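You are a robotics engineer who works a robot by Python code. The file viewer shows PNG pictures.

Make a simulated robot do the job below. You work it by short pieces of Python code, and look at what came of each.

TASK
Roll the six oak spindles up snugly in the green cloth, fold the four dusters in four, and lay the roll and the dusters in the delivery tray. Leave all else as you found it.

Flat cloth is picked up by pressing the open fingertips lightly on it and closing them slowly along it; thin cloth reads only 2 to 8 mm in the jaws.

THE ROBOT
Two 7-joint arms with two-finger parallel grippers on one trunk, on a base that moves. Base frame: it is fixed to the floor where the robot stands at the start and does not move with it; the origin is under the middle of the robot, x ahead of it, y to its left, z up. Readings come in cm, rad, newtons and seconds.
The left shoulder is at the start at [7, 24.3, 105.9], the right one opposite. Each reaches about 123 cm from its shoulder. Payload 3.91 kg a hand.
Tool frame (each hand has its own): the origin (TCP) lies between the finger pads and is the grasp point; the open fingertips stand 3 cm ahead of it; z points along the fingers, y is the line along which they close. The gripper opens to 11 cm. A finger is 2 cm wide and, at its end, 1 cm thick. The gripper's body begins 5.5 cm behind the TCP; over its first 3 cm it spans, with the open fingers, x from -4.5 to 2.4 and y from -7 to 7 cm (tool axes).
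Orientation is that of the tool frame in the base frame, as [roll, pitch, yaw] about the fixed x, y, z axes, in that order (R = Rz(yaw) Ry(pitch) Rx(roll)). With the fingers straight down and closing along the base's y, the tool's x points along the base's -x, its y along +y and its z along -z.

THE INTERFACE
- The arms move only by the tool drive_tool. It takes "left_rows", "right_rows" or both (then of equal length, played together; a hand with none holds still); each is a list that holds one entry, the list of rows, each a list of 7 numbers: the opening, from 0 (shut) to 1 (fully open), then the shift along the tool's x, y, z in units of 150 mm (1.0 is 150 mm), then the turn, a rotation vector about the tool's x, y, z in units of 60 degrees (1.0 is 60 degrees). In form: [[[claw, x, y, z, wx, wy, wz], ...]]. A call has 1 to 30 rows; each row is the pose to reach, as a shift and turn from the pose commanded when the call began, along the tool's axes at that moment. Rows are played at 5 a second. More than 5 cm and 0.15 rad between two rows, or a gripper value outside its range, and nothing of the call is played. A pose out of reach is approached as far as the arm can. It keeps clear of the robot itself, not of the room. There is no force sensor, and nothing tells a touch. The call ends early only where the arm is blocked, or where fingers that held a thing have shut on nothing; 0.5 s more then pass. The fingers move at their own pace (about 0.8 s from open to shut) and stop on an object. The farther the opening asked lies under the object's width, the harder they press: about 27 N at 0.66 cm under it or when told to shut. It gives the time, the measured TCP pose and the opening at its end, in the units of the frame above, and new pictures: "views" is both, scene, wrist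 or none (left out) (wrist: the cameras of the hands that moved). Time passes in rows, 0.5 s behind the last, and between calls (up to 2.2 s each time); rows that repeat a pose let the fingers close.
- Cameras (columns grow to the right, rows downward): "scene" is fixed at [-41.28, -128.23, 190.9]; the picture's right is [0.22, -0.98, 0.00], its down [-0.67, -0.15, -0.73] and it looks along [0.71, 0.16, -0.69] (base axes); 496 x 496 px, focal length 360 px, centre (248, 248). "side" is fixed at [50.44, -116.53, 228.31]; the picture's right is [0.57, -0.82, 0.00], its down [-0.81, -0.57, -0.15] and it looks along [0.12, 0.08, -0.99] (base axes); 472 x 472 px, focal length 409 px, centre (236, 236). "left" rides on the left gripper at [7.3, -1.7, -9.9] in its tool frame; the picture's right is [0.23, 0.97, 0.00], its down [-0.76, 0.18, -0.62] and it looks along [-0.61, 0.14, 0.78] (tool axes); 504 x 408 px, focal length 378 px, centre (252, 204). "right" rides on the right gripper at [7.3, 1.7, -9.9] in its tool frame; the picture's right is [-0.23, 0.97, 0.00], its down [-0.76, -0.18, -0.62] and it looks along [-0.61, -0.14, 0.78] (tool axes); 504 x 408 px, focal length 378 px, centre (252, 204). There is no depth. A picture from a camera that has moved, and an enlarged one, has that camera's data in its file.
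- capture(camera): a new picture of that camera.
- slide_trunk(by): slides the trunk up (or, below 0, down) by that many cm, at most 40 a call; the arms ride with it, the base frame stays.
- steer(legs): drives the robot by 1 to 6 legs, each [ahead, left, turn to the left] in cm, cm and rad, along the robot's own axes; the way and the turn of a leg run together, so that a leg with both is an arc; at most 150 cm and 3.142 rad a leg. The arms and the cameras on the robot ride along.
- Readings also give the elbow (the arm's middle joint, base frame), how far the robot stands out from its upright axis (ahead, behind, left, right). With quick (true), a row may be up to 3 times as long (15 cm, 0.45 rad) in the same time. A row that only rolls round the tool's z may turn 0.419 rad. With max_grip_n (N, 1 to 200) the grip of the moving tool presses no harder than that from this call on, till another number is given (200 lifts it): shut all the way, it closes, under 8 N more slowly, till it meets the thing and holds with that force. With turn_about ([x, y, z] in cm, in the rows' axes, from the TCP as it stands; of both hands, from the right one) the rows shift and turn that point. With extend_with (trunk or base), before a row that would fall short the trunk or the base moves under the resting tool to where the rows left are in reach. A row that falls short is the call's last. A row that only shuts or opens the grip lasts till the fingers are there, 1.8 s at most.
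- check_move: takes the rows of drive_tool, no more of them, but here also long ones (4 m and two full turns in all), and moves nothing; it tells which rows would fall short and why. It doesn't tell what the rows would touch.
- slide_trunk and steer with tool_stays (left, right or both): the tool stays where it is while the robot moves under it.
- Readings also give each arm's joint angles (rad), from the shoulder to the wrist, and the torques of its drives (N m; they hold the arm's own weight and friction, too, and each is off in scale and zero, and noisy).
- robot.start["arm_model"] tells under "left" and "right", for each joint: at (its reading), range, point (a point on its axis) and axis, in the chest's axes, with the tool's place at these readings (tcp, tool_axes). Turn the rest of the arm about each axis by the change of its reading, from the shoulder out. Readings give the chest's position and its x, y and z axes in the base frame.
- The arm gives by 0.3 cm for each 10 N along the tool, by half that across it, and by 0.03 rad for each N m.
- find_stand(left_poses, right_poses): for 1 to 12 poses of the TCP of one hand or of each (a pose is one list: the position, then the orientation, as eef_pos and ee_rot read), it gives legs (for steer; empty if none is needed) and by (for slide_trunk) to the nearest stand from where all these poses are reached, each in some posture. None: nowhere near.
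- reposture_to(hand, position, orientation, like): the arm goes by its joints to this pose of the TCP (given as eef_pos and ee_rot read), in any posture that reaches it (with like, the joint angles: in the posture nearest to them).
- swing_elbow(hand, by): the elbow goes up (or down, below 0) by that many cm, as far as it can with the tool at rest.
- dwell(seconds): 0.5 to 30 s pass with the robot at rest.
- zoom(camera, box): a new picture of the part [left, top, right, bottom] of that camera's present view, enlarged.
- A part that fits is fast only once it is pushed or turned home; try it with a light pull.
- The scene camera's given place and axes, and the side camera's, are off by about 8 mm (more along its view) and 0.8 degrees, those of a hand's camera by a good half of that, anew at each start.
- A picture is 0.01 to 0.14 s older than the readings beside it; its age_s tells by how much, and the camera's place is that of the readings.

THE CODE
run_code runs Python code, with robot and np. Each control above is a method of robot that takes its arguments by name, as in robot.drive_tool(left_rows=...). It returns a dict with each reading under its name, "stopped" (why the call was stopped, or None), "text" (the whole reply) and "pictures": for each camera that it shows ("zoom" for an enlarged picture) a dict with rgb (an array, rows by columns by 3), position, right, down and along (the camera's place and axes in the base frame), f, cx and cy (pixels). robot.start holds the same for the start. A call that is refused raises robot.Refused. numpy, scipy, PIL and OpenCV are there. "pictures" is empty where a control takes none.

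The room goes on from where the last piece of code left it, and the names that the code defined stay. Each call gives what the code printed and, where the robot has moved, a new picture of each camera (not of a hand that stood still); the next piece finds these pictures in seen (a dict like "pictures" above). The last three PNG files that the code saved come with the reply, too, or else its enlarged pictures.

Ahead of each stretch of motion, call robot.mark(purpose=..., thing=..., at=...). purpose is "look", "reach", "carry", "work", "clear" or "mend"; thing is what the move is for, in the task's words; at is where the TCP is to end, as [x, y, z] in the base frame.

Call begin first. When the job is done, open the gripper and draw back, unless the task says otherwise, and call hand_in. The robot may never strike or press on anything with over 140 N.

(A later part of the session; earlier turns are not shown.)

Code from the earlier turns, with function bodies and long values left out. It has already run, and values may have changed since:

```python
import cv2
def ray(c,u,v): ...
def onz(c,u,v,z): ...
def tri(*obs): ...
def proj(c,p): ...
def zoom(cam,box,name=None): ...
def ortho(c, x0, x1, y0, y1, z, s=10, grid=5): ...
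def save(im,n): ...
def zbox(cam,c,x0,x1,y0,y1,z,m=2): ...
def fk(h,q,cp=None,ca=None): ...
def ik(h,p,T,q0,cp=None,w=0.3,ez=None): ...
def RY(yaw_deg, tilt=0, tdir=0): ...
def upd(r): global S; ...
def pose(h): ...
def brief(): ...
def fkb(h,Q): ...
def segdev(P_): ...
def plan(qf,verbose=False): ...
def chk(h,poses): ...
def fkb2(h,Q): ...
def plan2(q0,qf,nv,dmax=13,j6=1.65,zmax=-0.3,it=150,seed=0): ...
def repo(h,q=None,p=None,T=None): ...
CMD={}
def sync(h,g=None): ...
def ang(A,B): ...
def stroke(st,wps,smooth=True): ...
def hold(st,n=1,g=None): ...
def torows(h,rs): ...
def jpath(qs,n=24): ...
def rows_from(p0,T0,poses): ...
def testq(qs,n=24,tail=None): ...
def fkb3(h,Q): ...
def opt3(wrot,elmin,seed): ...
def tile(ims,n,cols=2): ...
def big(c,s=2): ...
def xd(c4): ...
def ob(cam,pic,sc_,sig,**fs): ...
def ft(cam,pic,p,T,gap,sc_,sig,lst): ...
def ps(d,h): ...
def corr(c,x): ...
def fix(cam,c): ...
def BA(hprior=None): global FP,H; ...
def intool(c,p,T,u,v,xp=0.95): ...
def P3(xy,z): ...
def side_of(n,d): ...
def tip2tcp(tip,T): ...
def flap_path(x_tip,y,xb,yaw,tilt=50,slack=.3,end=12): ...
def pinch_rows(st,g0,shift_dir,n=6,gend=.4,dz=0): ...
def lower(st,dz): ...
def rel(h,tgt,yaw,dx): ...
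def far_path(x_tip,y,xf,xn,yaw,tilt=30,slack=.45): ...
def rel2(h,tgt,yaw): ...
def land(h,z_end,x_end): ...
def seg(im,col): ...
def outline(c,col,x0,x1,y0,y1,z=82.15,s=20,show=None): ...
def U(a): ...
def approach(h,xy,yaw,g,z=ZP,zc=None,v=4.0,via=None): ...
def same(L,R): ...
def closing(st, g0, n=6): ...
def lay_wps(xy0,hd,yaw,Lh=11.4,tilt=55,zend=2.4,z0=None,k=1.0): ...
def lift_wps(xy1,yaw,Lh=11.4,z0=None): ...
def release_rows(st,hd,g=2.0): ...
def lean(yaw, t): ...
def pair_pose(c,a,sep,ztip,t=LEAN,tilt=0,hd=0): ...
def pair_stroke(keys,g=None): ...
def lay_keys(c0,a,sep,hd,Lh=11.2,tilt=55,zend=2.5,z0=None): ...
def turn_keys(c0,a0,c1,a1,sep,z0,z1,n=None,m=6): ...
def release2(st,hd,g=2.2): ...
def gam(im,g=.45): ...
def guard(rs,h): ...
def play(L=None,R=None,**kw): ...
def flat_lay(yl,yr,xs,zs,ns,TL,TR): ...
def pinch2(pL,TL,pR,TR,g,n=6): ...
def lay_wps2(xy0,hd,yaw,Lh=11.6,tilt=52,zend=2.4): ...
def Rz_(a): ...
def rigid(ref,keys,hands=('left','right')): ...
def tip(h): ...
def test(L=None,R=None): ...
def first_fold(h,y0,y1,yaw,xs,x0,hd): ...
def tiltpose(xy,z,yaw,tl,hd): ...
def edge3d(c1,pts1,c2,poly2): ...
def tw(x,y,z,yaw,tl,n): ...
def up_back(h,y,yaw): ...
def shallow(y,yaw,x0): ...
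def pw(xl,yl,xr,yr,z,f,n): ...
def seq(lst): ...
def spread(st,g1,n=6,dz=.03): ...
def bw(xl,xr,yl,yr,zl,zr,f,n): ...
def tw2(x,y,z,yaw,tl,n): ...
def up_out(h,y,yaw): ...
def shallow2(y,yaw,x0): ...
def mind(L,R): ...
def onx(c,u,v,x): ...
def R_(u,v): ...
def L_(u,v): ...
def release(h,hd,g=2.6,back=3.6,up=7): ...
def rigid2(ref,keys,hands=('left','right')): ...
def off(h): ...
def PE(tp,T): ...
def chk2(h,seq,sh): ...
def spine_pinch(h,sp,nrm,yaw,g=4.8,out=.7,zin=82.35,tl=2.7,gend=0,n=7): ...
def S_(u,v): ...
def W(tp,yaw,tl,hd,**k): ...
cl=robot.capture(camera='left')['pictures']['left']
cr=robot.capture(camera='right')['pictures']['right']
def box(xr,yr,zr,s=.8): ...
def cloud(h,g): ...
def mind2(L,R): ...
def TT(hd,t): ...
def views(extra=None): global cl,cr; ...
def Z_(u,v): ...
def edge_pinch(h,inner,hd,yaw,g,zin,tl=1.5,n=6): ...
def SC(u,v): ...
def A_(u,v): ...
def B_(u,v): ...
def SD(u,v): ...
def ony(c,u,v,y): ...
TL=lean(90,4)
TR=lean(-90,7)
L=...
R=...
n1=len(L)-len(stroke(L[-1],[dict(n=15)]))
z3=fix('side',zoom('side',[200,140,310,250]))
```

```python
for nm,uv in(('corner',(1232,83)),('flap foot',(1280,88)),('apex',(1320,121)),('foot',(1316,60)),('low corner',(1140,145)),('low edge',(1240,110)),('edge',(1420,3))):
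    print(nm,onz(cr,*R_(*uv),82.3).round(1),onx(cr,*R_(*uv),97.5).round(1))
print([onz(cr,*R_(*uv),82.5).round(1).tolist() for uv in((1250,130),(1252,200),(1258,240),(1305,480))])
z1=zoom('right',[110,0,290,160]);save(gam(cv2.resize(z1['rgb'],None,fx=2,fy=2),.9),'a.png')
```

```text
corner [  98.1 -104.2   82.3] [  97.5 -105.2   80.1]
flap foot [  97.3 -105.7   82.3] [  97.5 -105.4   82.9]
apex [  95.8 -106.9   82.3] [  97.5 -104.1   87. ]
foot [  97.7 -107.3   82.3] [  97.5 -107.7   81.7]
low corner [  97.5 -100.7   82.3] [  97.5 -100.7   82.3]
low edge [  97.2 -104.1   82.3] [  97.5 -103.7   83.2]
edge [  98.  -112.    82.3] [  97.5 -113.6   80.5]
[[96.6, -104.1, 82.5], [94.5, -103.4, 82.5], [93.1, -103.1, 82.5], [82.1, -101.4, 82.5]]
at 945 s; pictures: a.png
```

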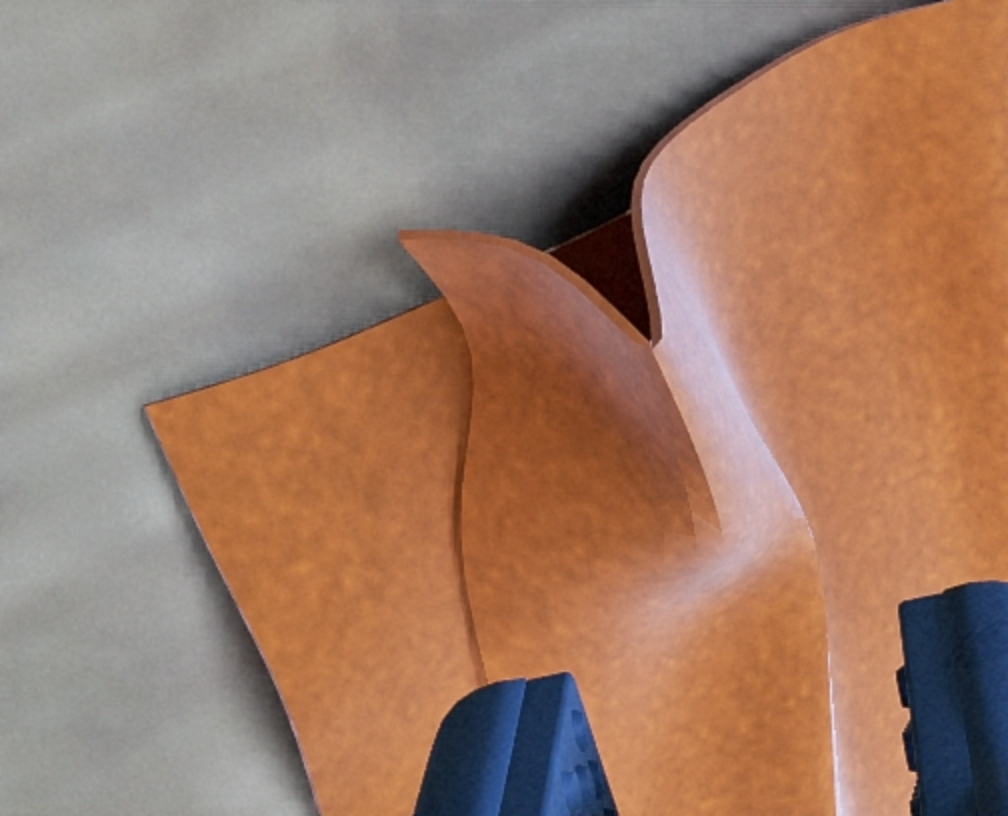

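```python
robot.mark(purpose='work',thing='orange duster',at=[96.4,-105,85.1])
T=RY(0);yi=-108.0
at=lambda g,z:tip2tcp([96.4,yi+g/2,z],T)
R=stroke(CMD['right'],[dict(p=at(2.9,87.5),T=T,g=2.9,n=7),dict(p=at(2.9,83.4),n=3),dict(p=at(2.9,82.0),n=2.5)])
R+=[(at(g,82.0),T,g) for g in np.linspace(2.9,6.3,7)[1:]]
R+=stroke(R[-1],[dict(d=[0,0,1.2],n=2),dict(d=[-1,-1,5],n=3)])
L=stroke(CMD['left'],[dict(p=tip2tcp([77,-95,93],RY(150,25,90)),T=RY(150,25,90),g=4,n=7),dict(p=tip2tcp([81,-95,92],TL),T=TL,g=5.5,n=10)])
L,R=same(L,R);print(mind2(L,R),len(L));assert mind2(L,R)[0]>1.5
try: play(L=L,R=R,resync=False)
except RuntimeError as ex: print(ex)
views([ortho(robot.capture(camera='right')['pictures']['right'],68,104,-120,-92,82.4,26)])
```

```text
(5.09, 27, [-2.4, 7.0, -5.5], [-3.0, -6.5, -9.2]) 28
left at [ 80.95 -94.76  95.1 ] err [-0.05  0.03  0.11] rot err [-0.003, -0.004, 0.003] gap 5.51 elbow [47.9, -55.0, 114.3] t 951.4
right at [  95.32 -105.86   91.25] err [-0.08 -0.01  0.05] rot err [-0.004, -0.002, 0.002] gap 6.26 elbow [69.4, -149.5, 115.5] t 951.4
at 951 s; pictures: scene, right, left, side, b.png
```

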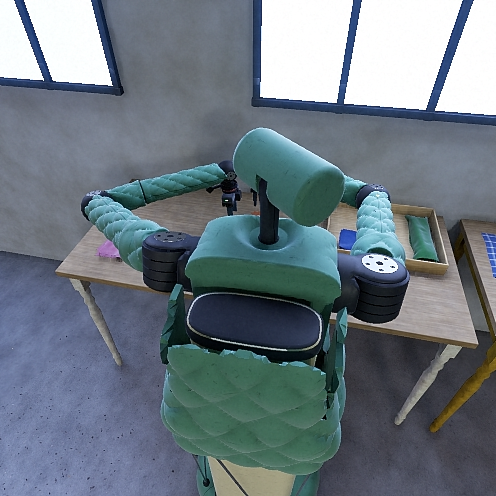

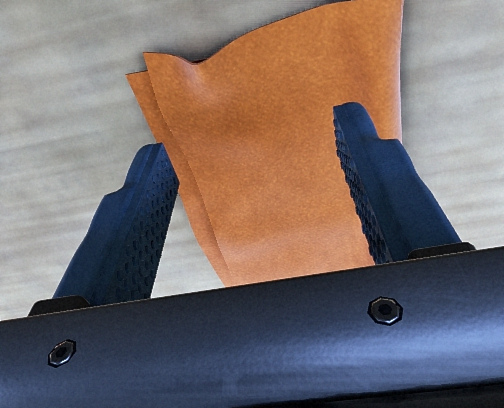

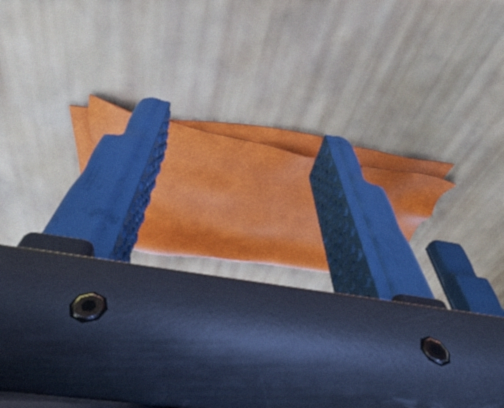

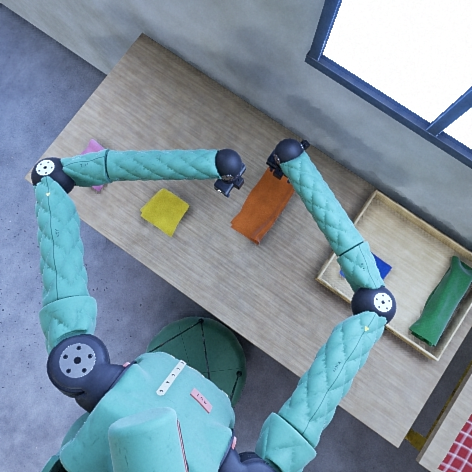

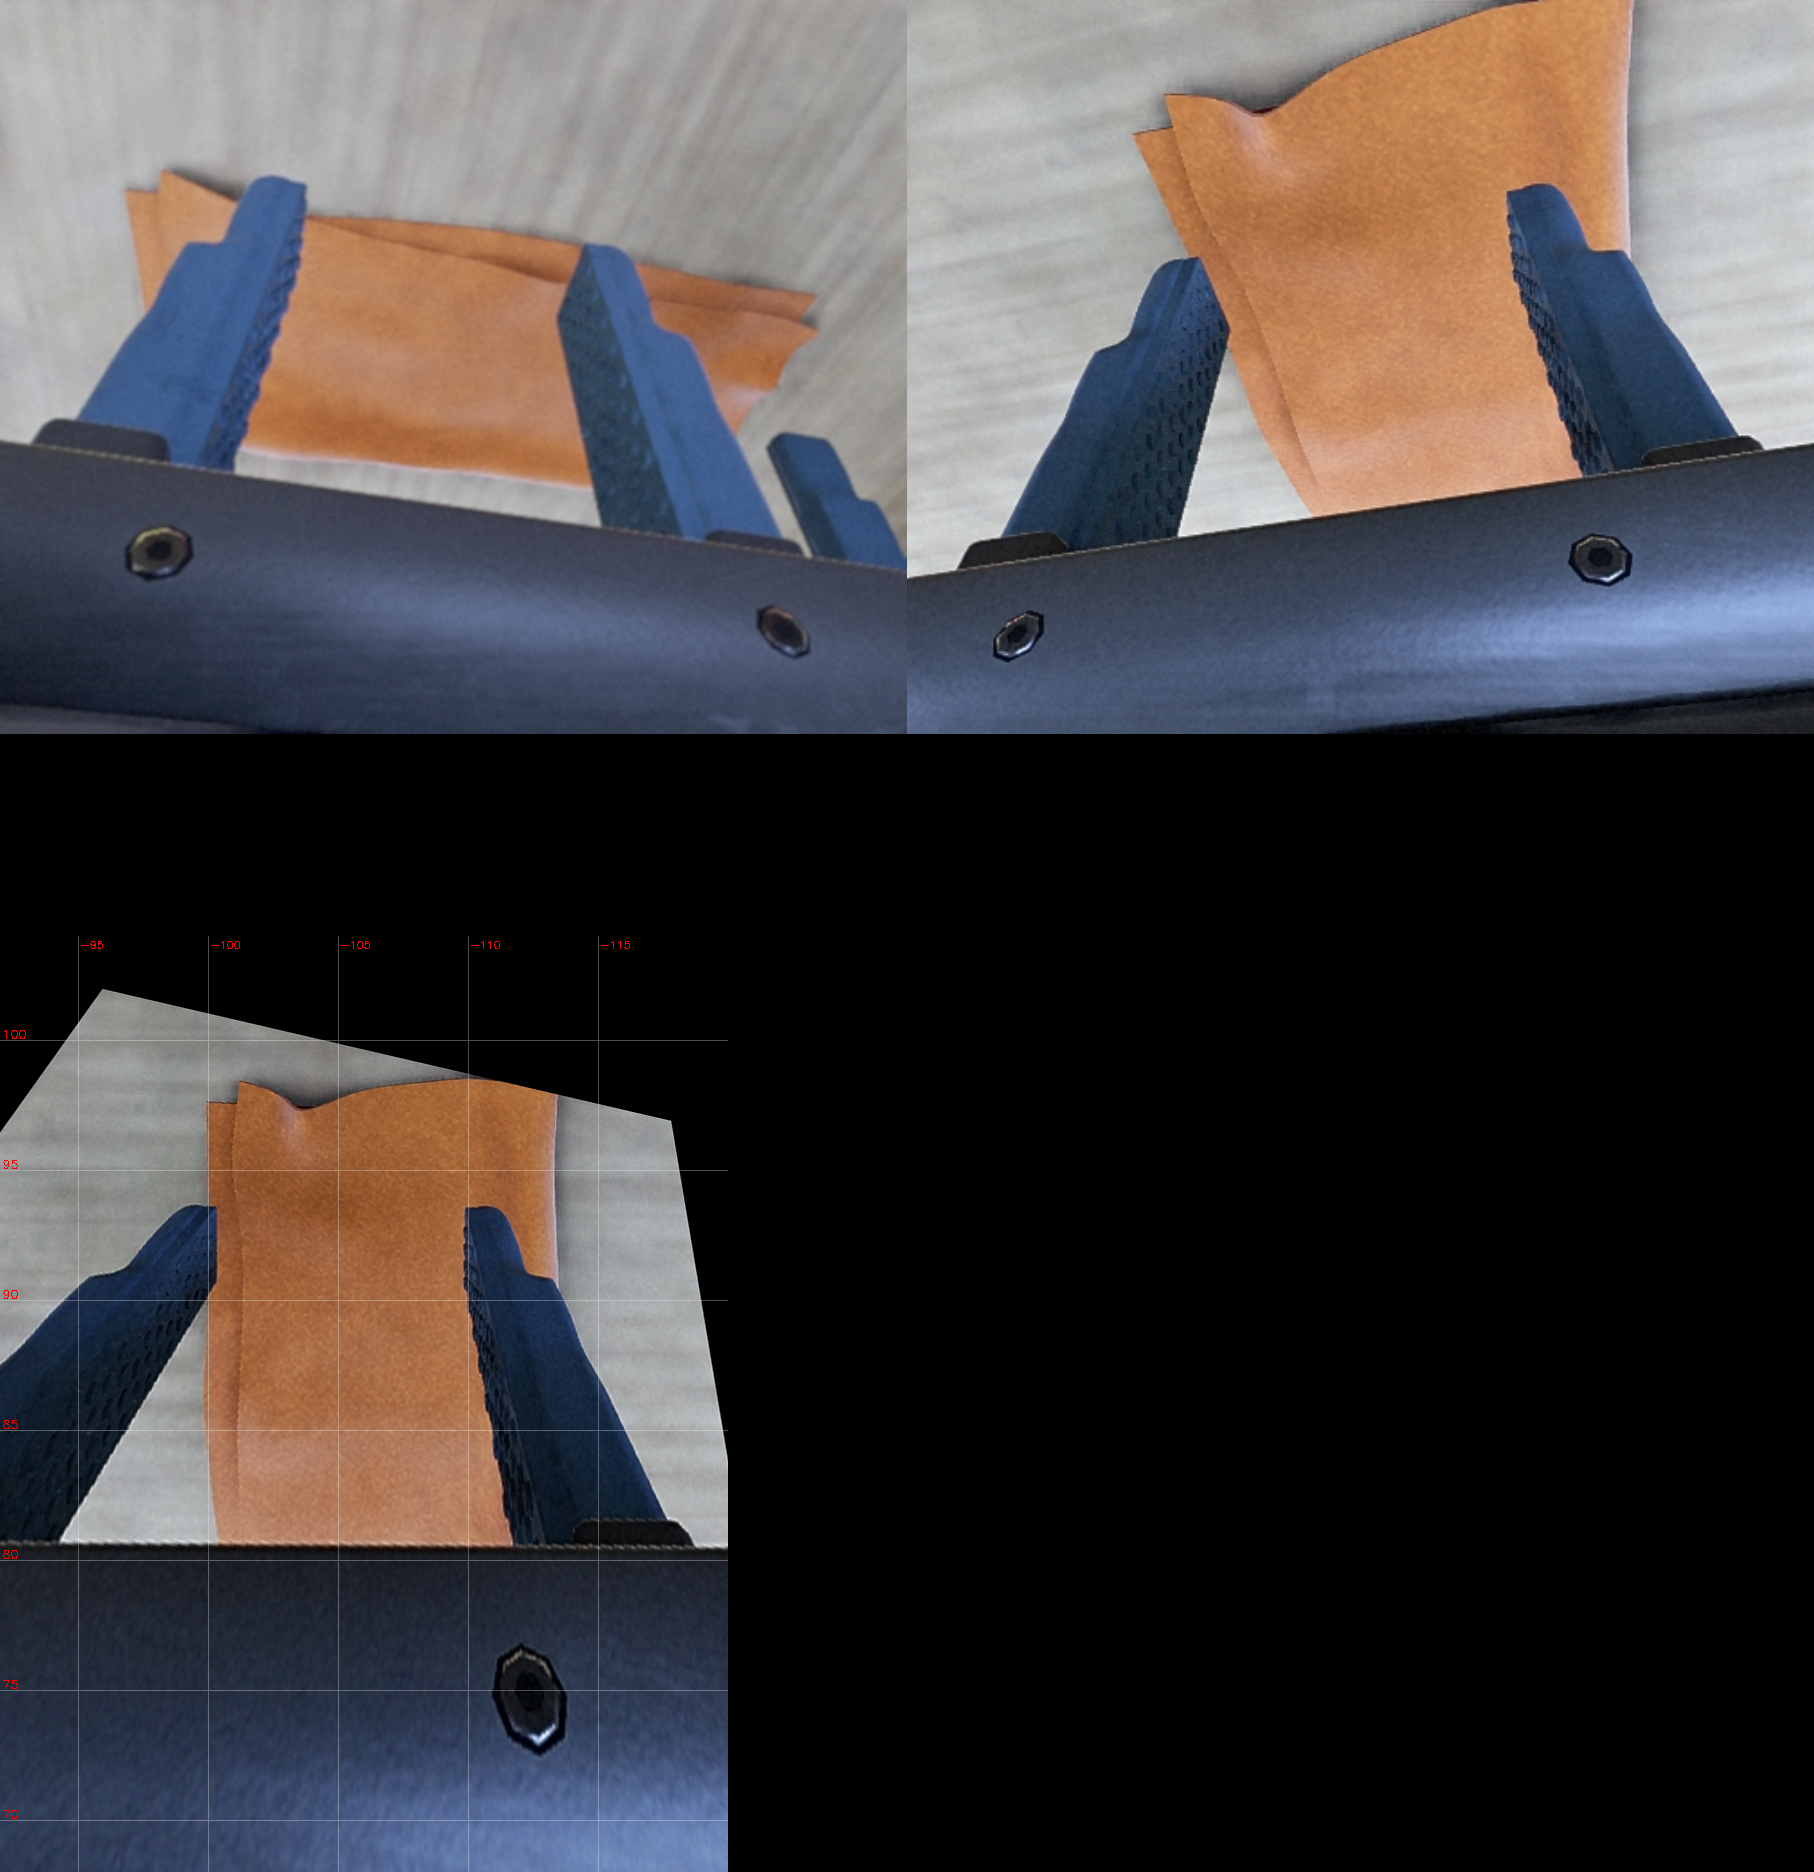

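```python
z3=fix('side',zoom('side',[205,150,305,250]));tile([ortho(z3,68,102,-120,-94,82.5,28),ortho(cl,68,102,-120,-94,82.4,28)],'a.png')
for zz in(82.6,83.2,83.8):print(zz,[onz(cl,*L_(u,v),zz)[:2].round(2).tolist() for u,v in((250,452),(400,464),(470,470),(585,488))])
print([onz(cl,*L_(u,v),82.3)[:2].round(2).tolist() for u,v in((127,190),(162,171),(814,295),(818,330))])
```

```text
82.6 [[75.15, -114.53], [82.54, -113.63], [86.07, -113.23], [92.22, -113.2]]
83.2 [[75.26, -113.77], [82.44, -112.9], [85.88, -112.51], [91.87, -112.48]]
83.8 [[75.37, -113.01], [82.35, -112.16], [85.69, -111.78], [91.51, -111.75]]
[[70.32, -101.22], [71.59, -100.16], [96.76, -99.51], [97.97, -101.08]]
at 951 s; pictures: a.png
```

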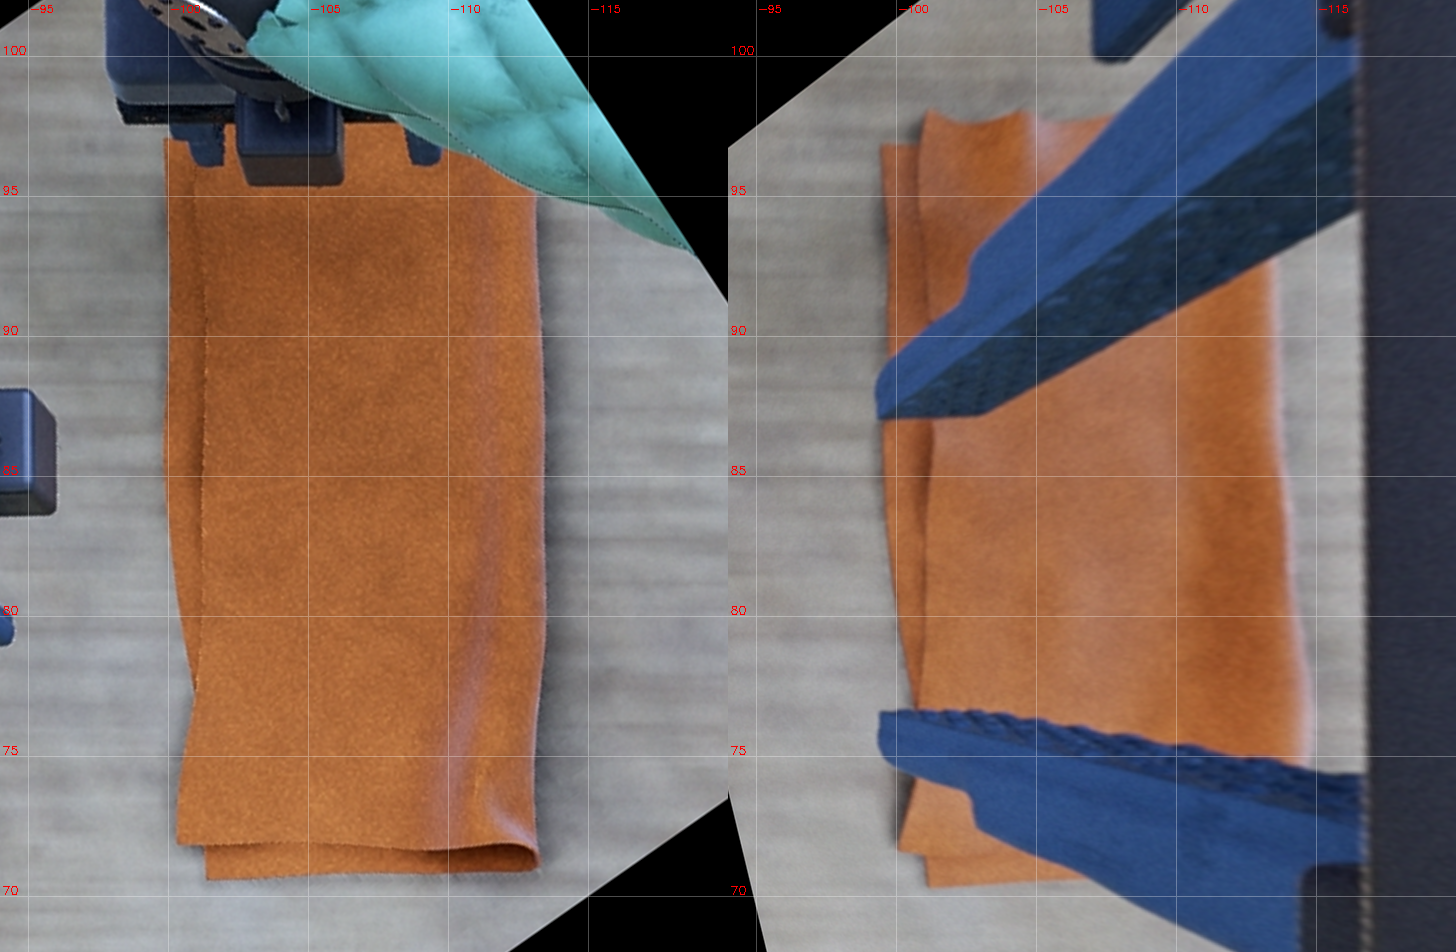

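```python
robot.mark(purpose='reach',thing='orange duster',at=[84.7,-113.3,85.0])
TL=lean(90,4);TR=lean(-90,7)
R=stroke(CMD['right'],[W([94,-112,89],-30,3,-30,g=5.2,n=4.5),dict(p=tip2tcp([85.5,-113.2,87],TR),T=TR,g=4.8,n=8.5),dict(p=tip2tcp([84.75,-113.0,84.3],TR),n=2.5),dict(p=tip2tcp([84.75,-113.0,82.03],TR),n=3.5)])
n0=len(R);R+=[(R[-1][0],TR,4.8*(1-i/7)) for i in range(1,8)];R+=hold(R[-1],1)
L=hold(CMD['left'],9)+stroke(CMD['left'],[dict(p=tip2tcp([84.6,-101.6,86.9],TL),n=8)])
L,R=same(L,R);print(mind2(L,R),len(L));assert mind2(L,R)[0]>1.0
try: play(L=L,R=R,resync=False)
except RuntimeError as ex: print(ex)
views()
```

```text
(2.95, 18, [-5.5, 3.5, -7.5], [-5.5, -3.5, -11.4]) 29
left at [  84.55 -101.35   89.94] err [-0.05  0.04  0.05] rot err [-0.003, -0.006, 0.004] gap 5.51 elbow [52.6, -60.7, 110.8] t 957.8
right at [  84.66 -113.42   85.16] err [-0.09 -0.05  0.15] rot err [-0.0, 0.002, 0.004] gap 0.17 elbow [64.01, -161.9, 106.9] t 957.8
at 958 s; pictures: scene, right, left, side, b.png
```

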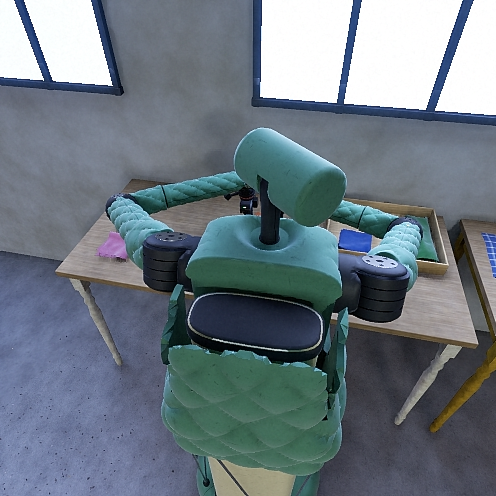

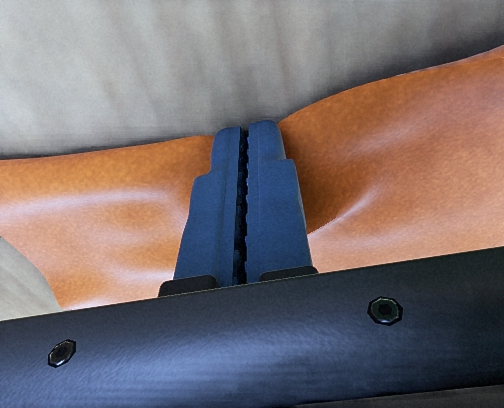

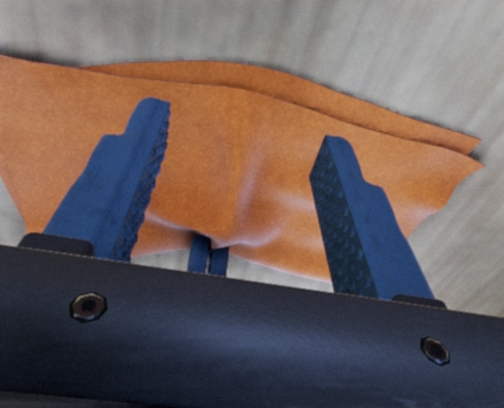

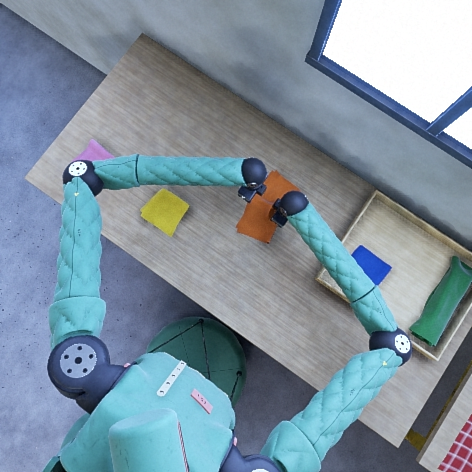

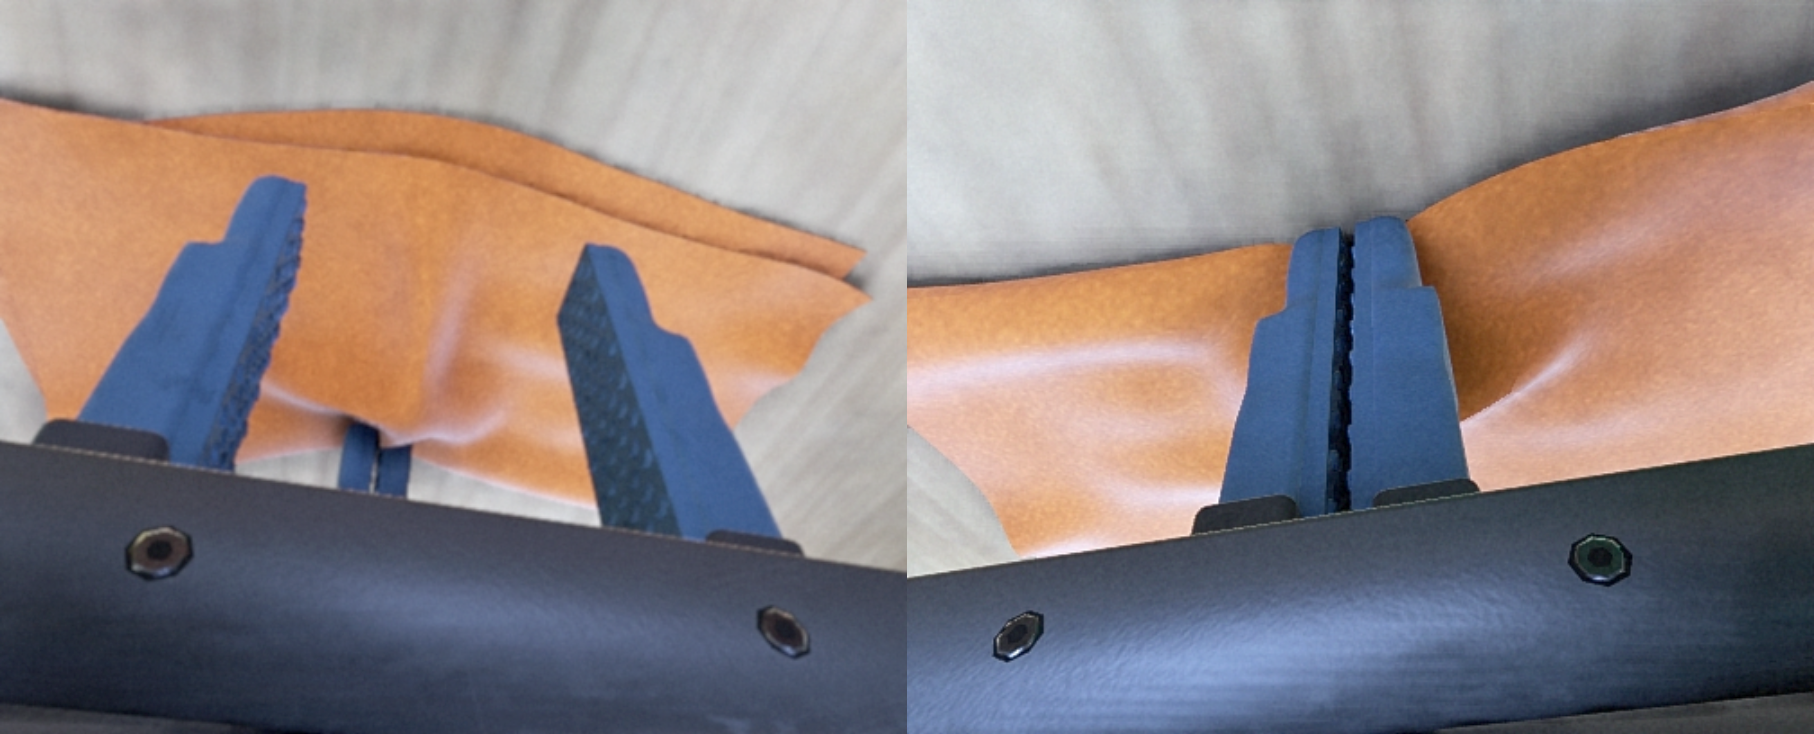

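```python
z1=zoom('left',[150,190,290,290]);z3=fix('side',zoom('side',[225,160,305,250]))
tile([gam(cv2.resize(z1['rgb'],None,fx=2,fy=2),.7),ortho(z3,68,102,-120,-94,82.5,24)],'c.png')
print([onz(cl,*L_(u,v),zz).round(1).tolist() for zz in(82.3,84) for u,v in((380,440),(345,415),(420,440))])
```

```text
[[84.4, -113.1, 82.3], [83.0, -112.0, 82.3], [85.9, -112.7, 82.3], [84.3, -111.1, 84.0], [82.9, -110.2, 84.0], [85.6, -110.8, 84.0]]
at 958 s; pictures: none, as the robot has not moved
```

View /workdir/runs/start0/c.png

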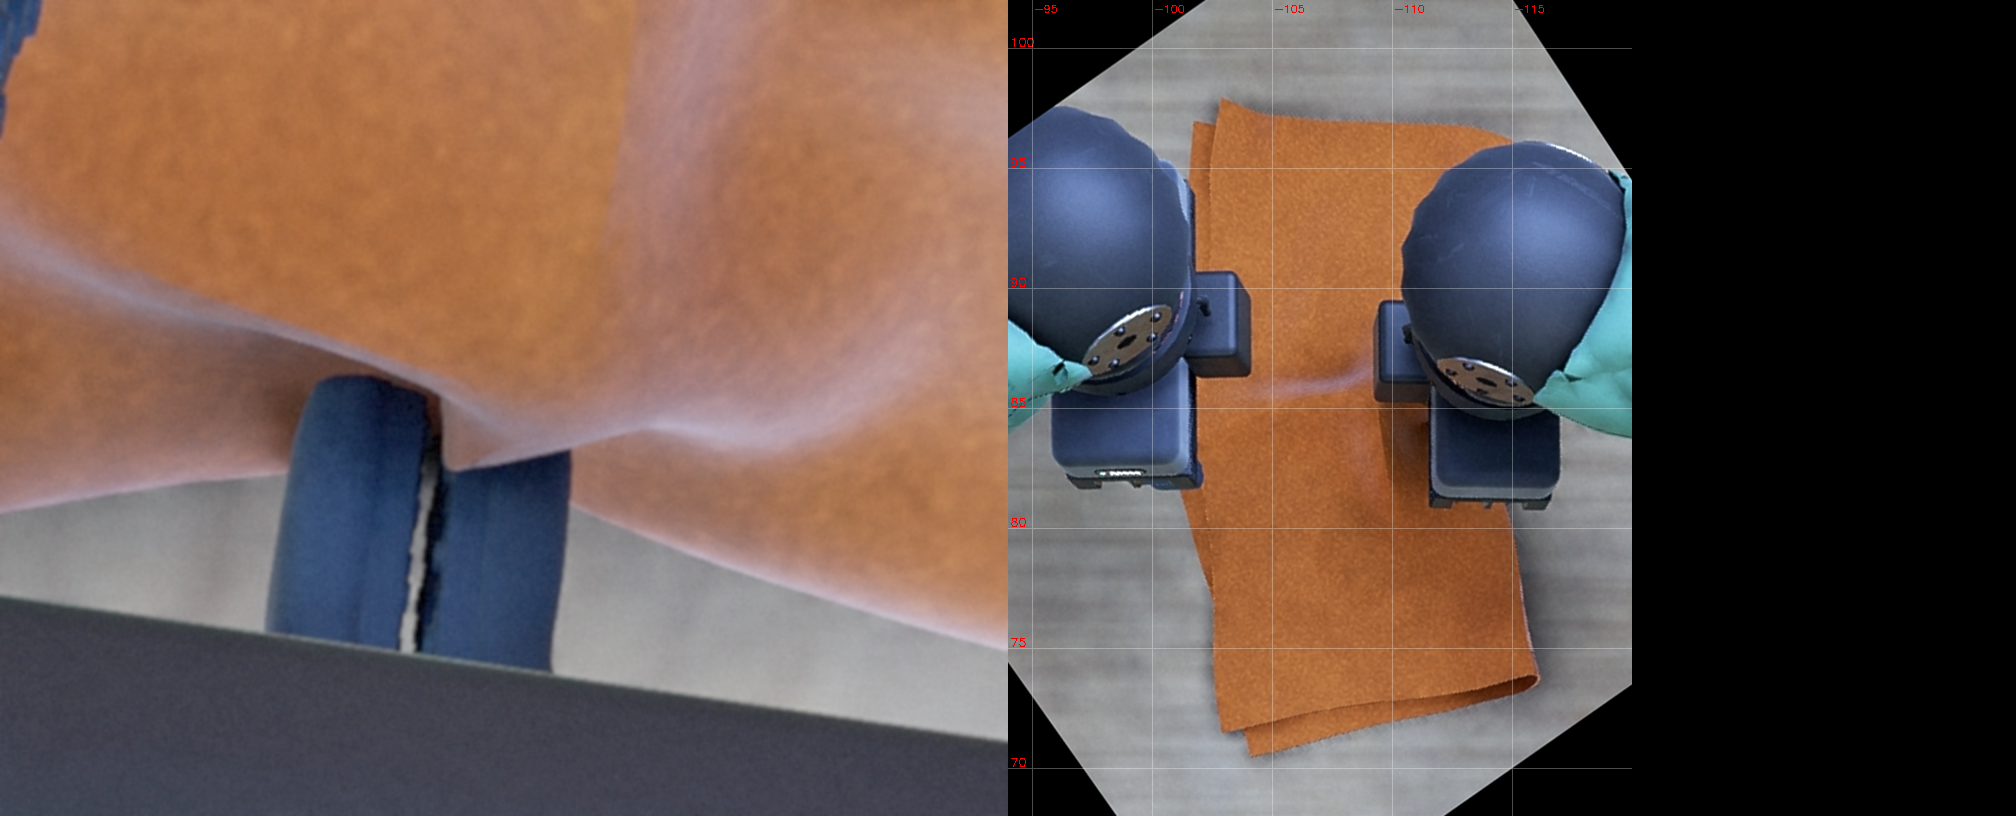

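```python
brief()
print(tip('left'), tip('right'))
views()
```

```text
t 957.8 stopped None base [9.14, -121.24, 0.026]
  left [84.55, -101.35, 89.94] [3.136, 0.073, 1.574] gap 5.51 elbow [52.6, -60.7, 110.8] q [1.141, 0.764, -1.339, 1.808, 1.285, -1.504, -0.586]
  right [84.66, -113.42, 85.16] [3.14, 0.122, -1.567] gap 0.17 elbow [64.01, -161.9, 106.9] q [1.15, 0.41, -1.438, 1.642, 1.218, -1.438, -0.342]
[  84.6 -101.6   86.9] [  84.75 -113.     82.03]
at 958 s; pictures: b.png
```

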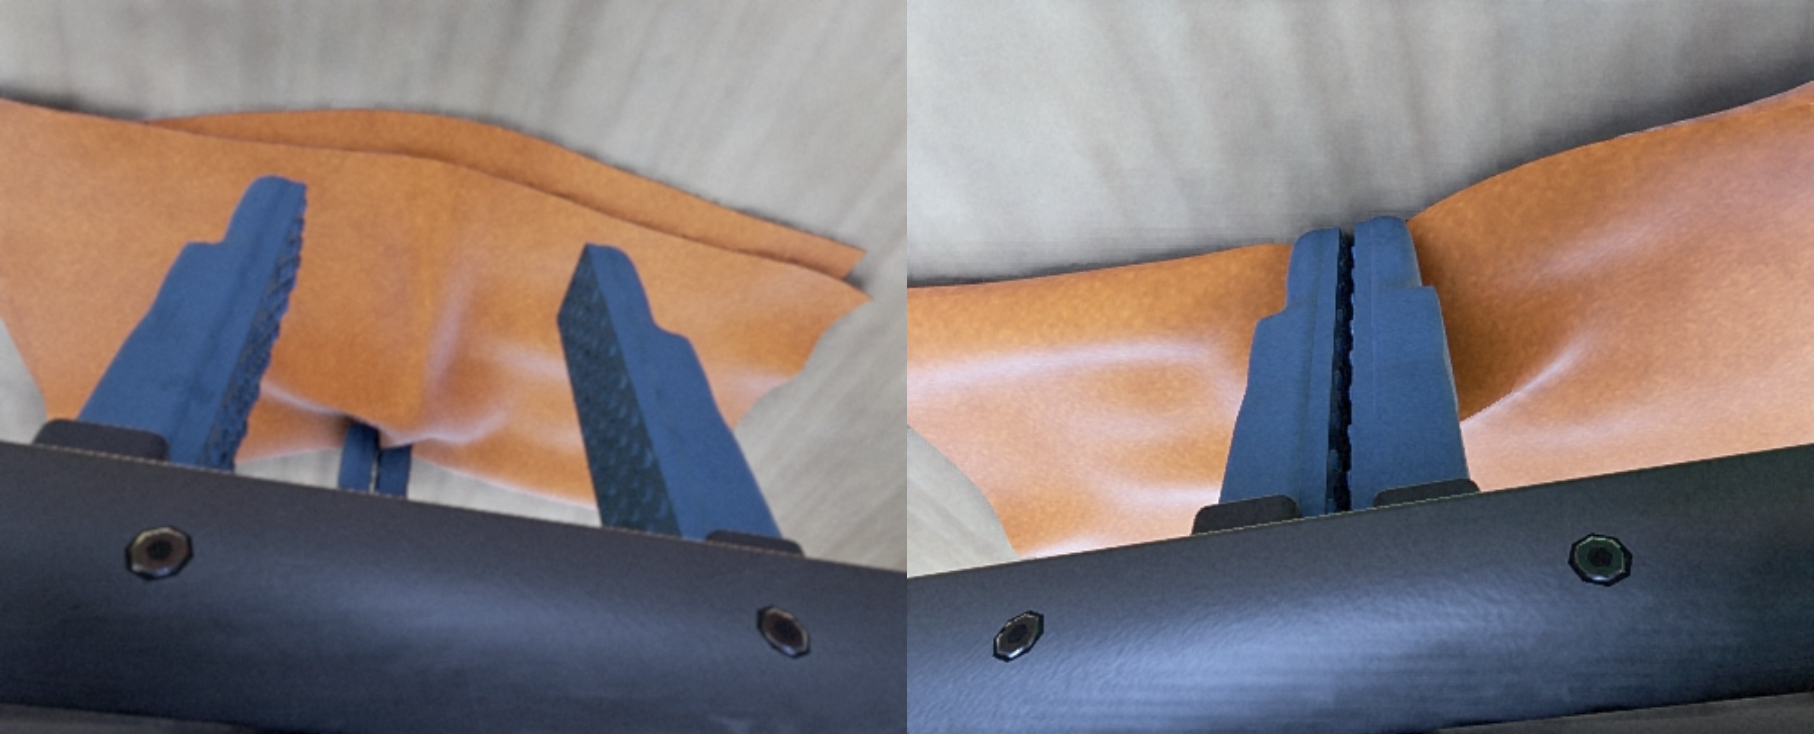

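```python
z1=zoom('left',[130,190,290,290],'z1.png')
z2=zoom('right',[180,90,330,210],'z2.png')
```

```text
at 958 s; pictures: z1.png, z2.png
```

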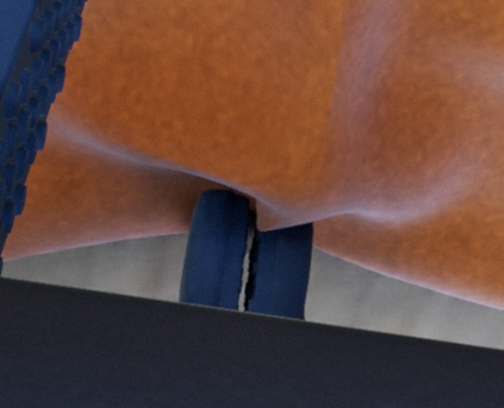

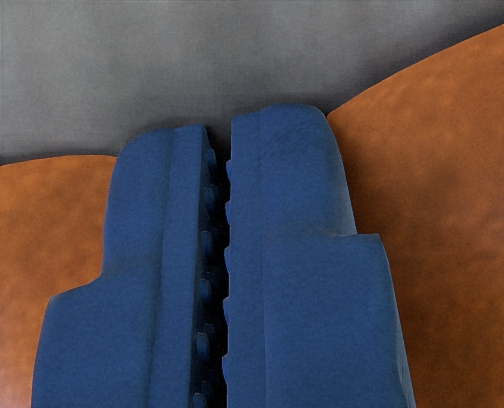

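```python
robot.mark(purpose='work',thing='orange duster',at=[84.7,-114.5,87.2])
Rr=stroke(CMD['right'],[dict(d=[0,0,.8],n=2),dict(d=[0,-1.0,1.3],n=3)])
try:
    play(R=Rr,resync=False)
except RuntimeError as e: print(e)
views()
```

```text
right at [  84.71 -114.41   87.13] err [-0.04 -0.04  0.02] rot err [-0.0, 0.002, 0.004] gap 0.17 elbow [64.0, -162.9, 107.8] t 959.5
at 960 s; pictures: scene, right, side, b.png
```

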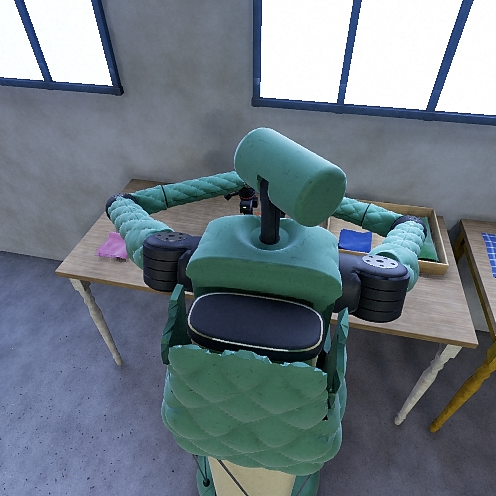

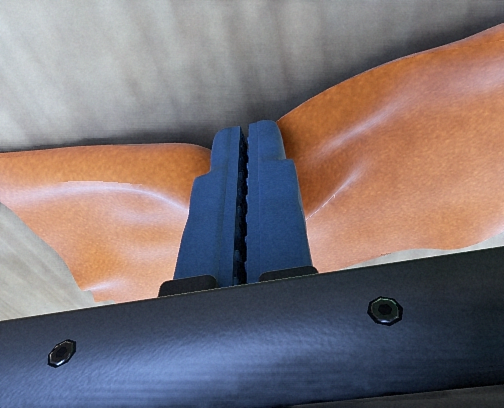

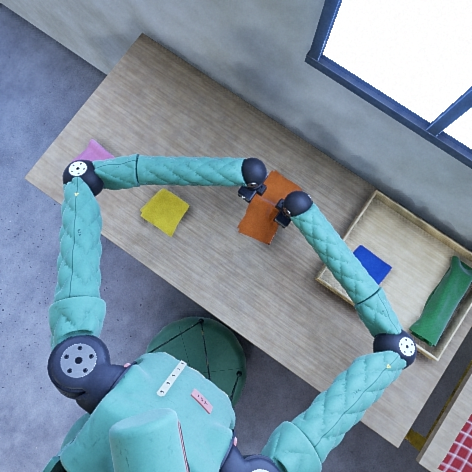

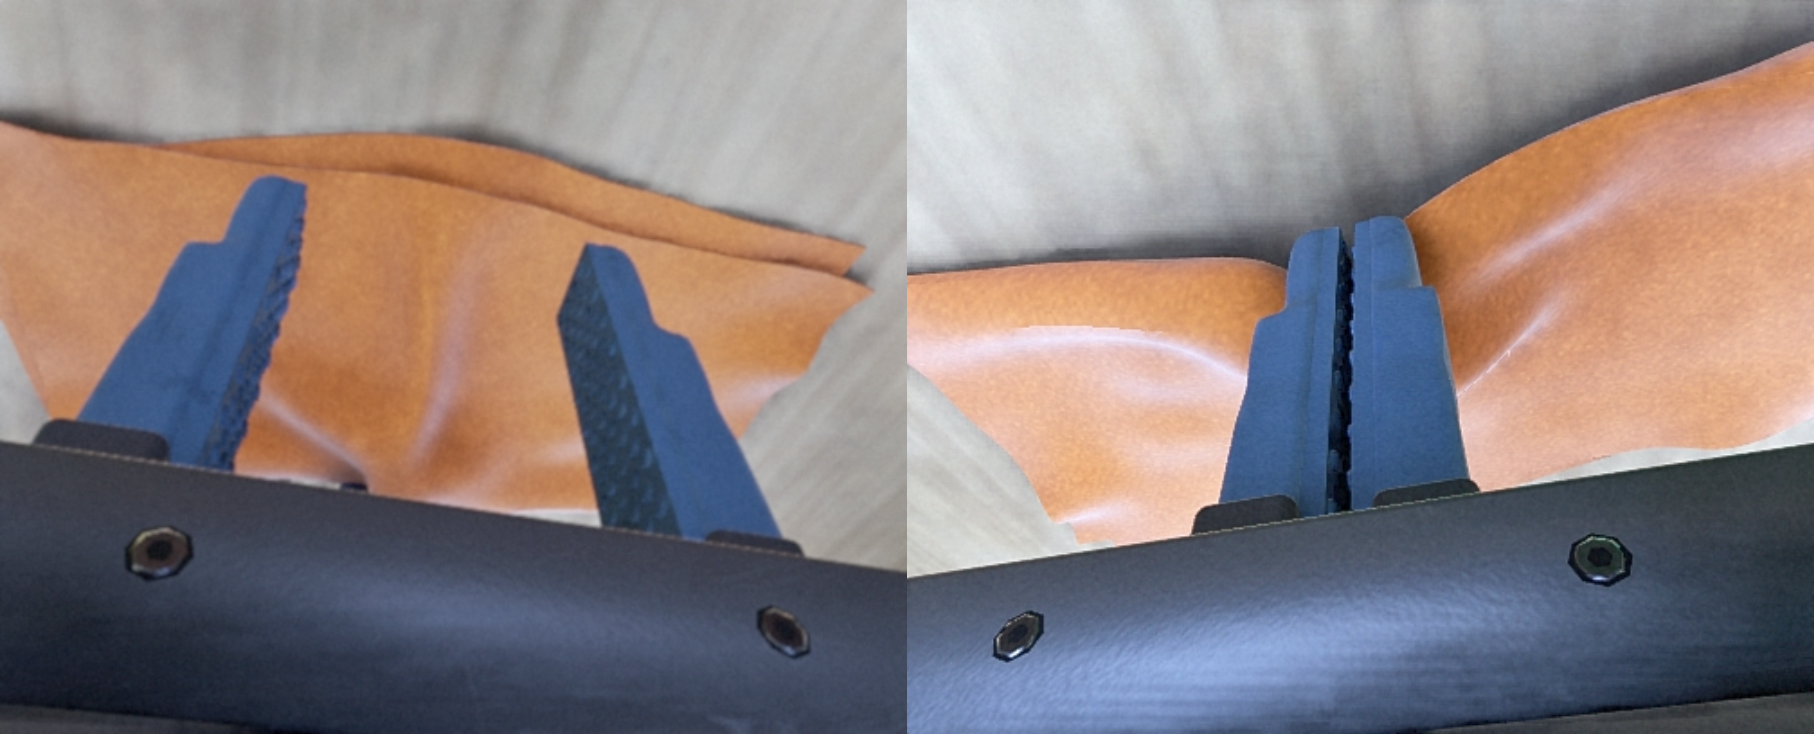

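```python
robot.mark(purpose='work',thing='orange duster',at=[84.7,-117.0,88.8])
Rr=stroke(CMD['right'],[dict(d=[0,-2.6,1.6],n=5)])
Lr=stroke(CMD['left'],[dict(d=[0,-2.4,0],n=5)])
Lr,Rr=same(Lr,Rr)
print(mind2(Lr,Rr))
try:
    play(L=Lr,R=Rr,resync=False)
except RuntimeError as e: print(e)
views()
```

```text
(3.76, 4, [-5.5, -2.7, -7.5], [-5.5, 2.7, -8.3])
left at [  84.59 -103.72   89.95] err [-0.01  0.07  0.06] rot err [-0.003, -0.004, 0.005] gap 5.51 elbow [53.8, -62.1, 110.4] t 961.4
right at [  84.66 -117.     88.7 ] err [-0.09 -0.03 -0.01] rot err [-0.001, 0.002, 0.004] gap 0.17 elbow [63.4, -165.2, 108.6] t 961.4
at 961 s; pictures: scene, right, left, side, b.png
```

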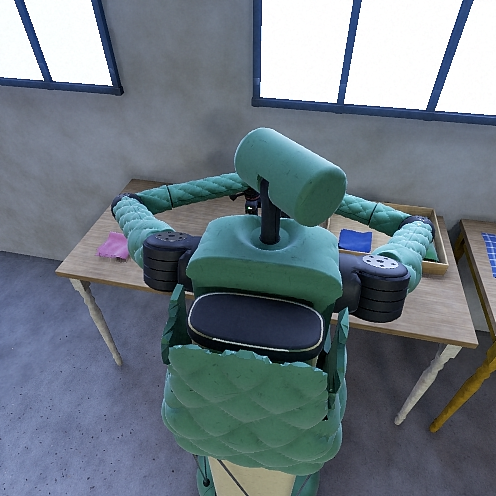

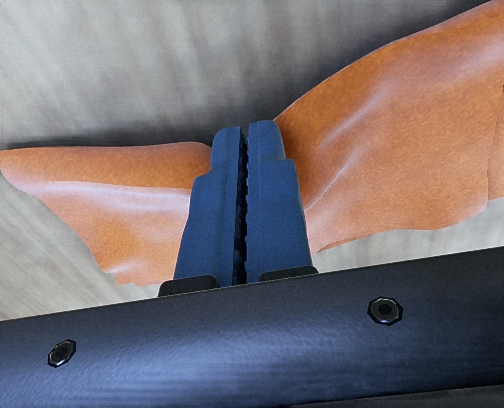

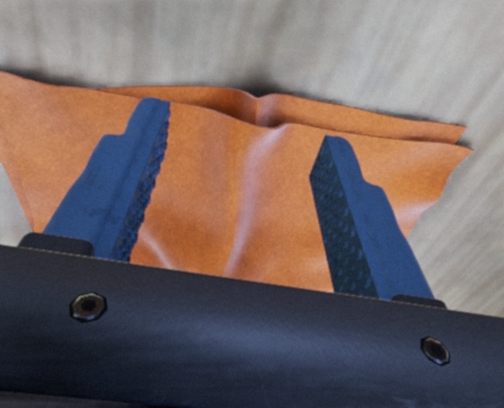

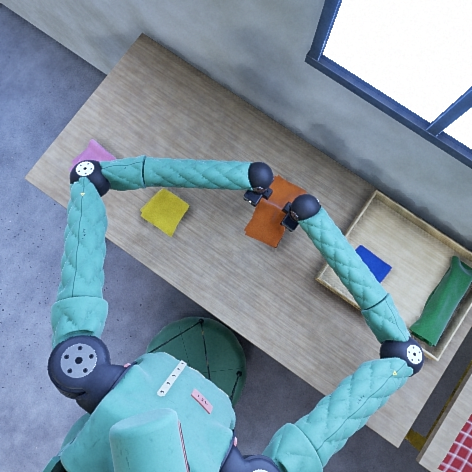

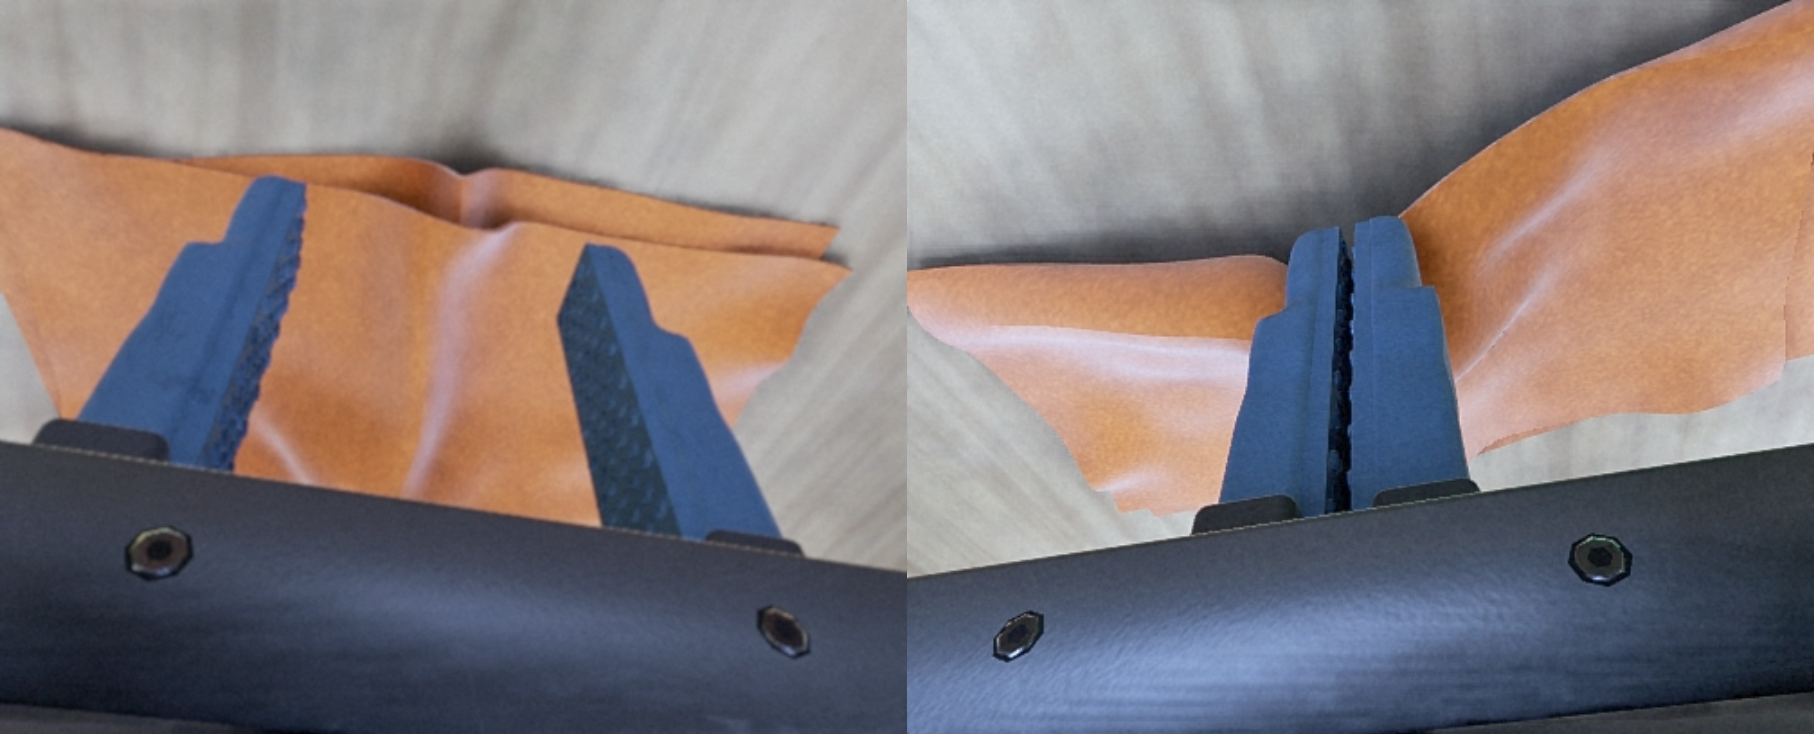

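```python
for nm,(u,v),z in [('low ridge',(463,174),83.0),('low ridge',(463,174),82.6),('top ridge',(478,229),83.4),('top ridge',(478,229),82.9),('low L',(400,155),82.2),('low R',(560,178),82.15),('top L',(330,188),82.4),('top R',(640,250),82.3),('low corner',(838,228),82.15),('top corner',(850,269),82.3),('left corner',(0,127),82.3)]:
    print(nm,z,onz(cl,*L_(u,v),z) if not isinstance(L_(u,v),dict) else None)
```

```text
low ridge 83.0 [  84.82 -103.86   83.  ]
low ridge 82.6 [  84.87 -104.06   82.6 ]
top ridge 83.4 [  85.54 -105.11   83.4 ]
top ridge 82.9 [  85.63 -105.4    82.9 ]
low L 82.2 [  83.16 -104.12   82.2 ]
low R 82.15 [  87.51 -103.77   82.15]
top L 82.4 [  81.48 -105.41   82.4 ]
top R 82.3 [  90.49 -105.3    82.3 ]
low corner 82.15 [  95.73 -103.36   82.15]
top corner 82.3 [  96.79 -104.44   82.3 ]
left corner 82.3 [  72.99 -105.76   82.3 ]
at 961 s; pictures: none, as the robot has not moved
```

```python
z1=zoom('left',[180,60,340,190])
sd=fix('side',zoom('side',[225,160,325,260]))
tile([gam(cv2.resize(z1['rgb'],None,fx=1.8,fy=1.8),.8),ortho(sd,66,102,-124,-96,82.4,s=22,grid=2)],'a.png')
print(tip('left'),tip('right'))
```

```text
[  84.6 -104.    86.9] [  84.75 -116.6    85.73]
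at 961 s; pictures: a.png
```

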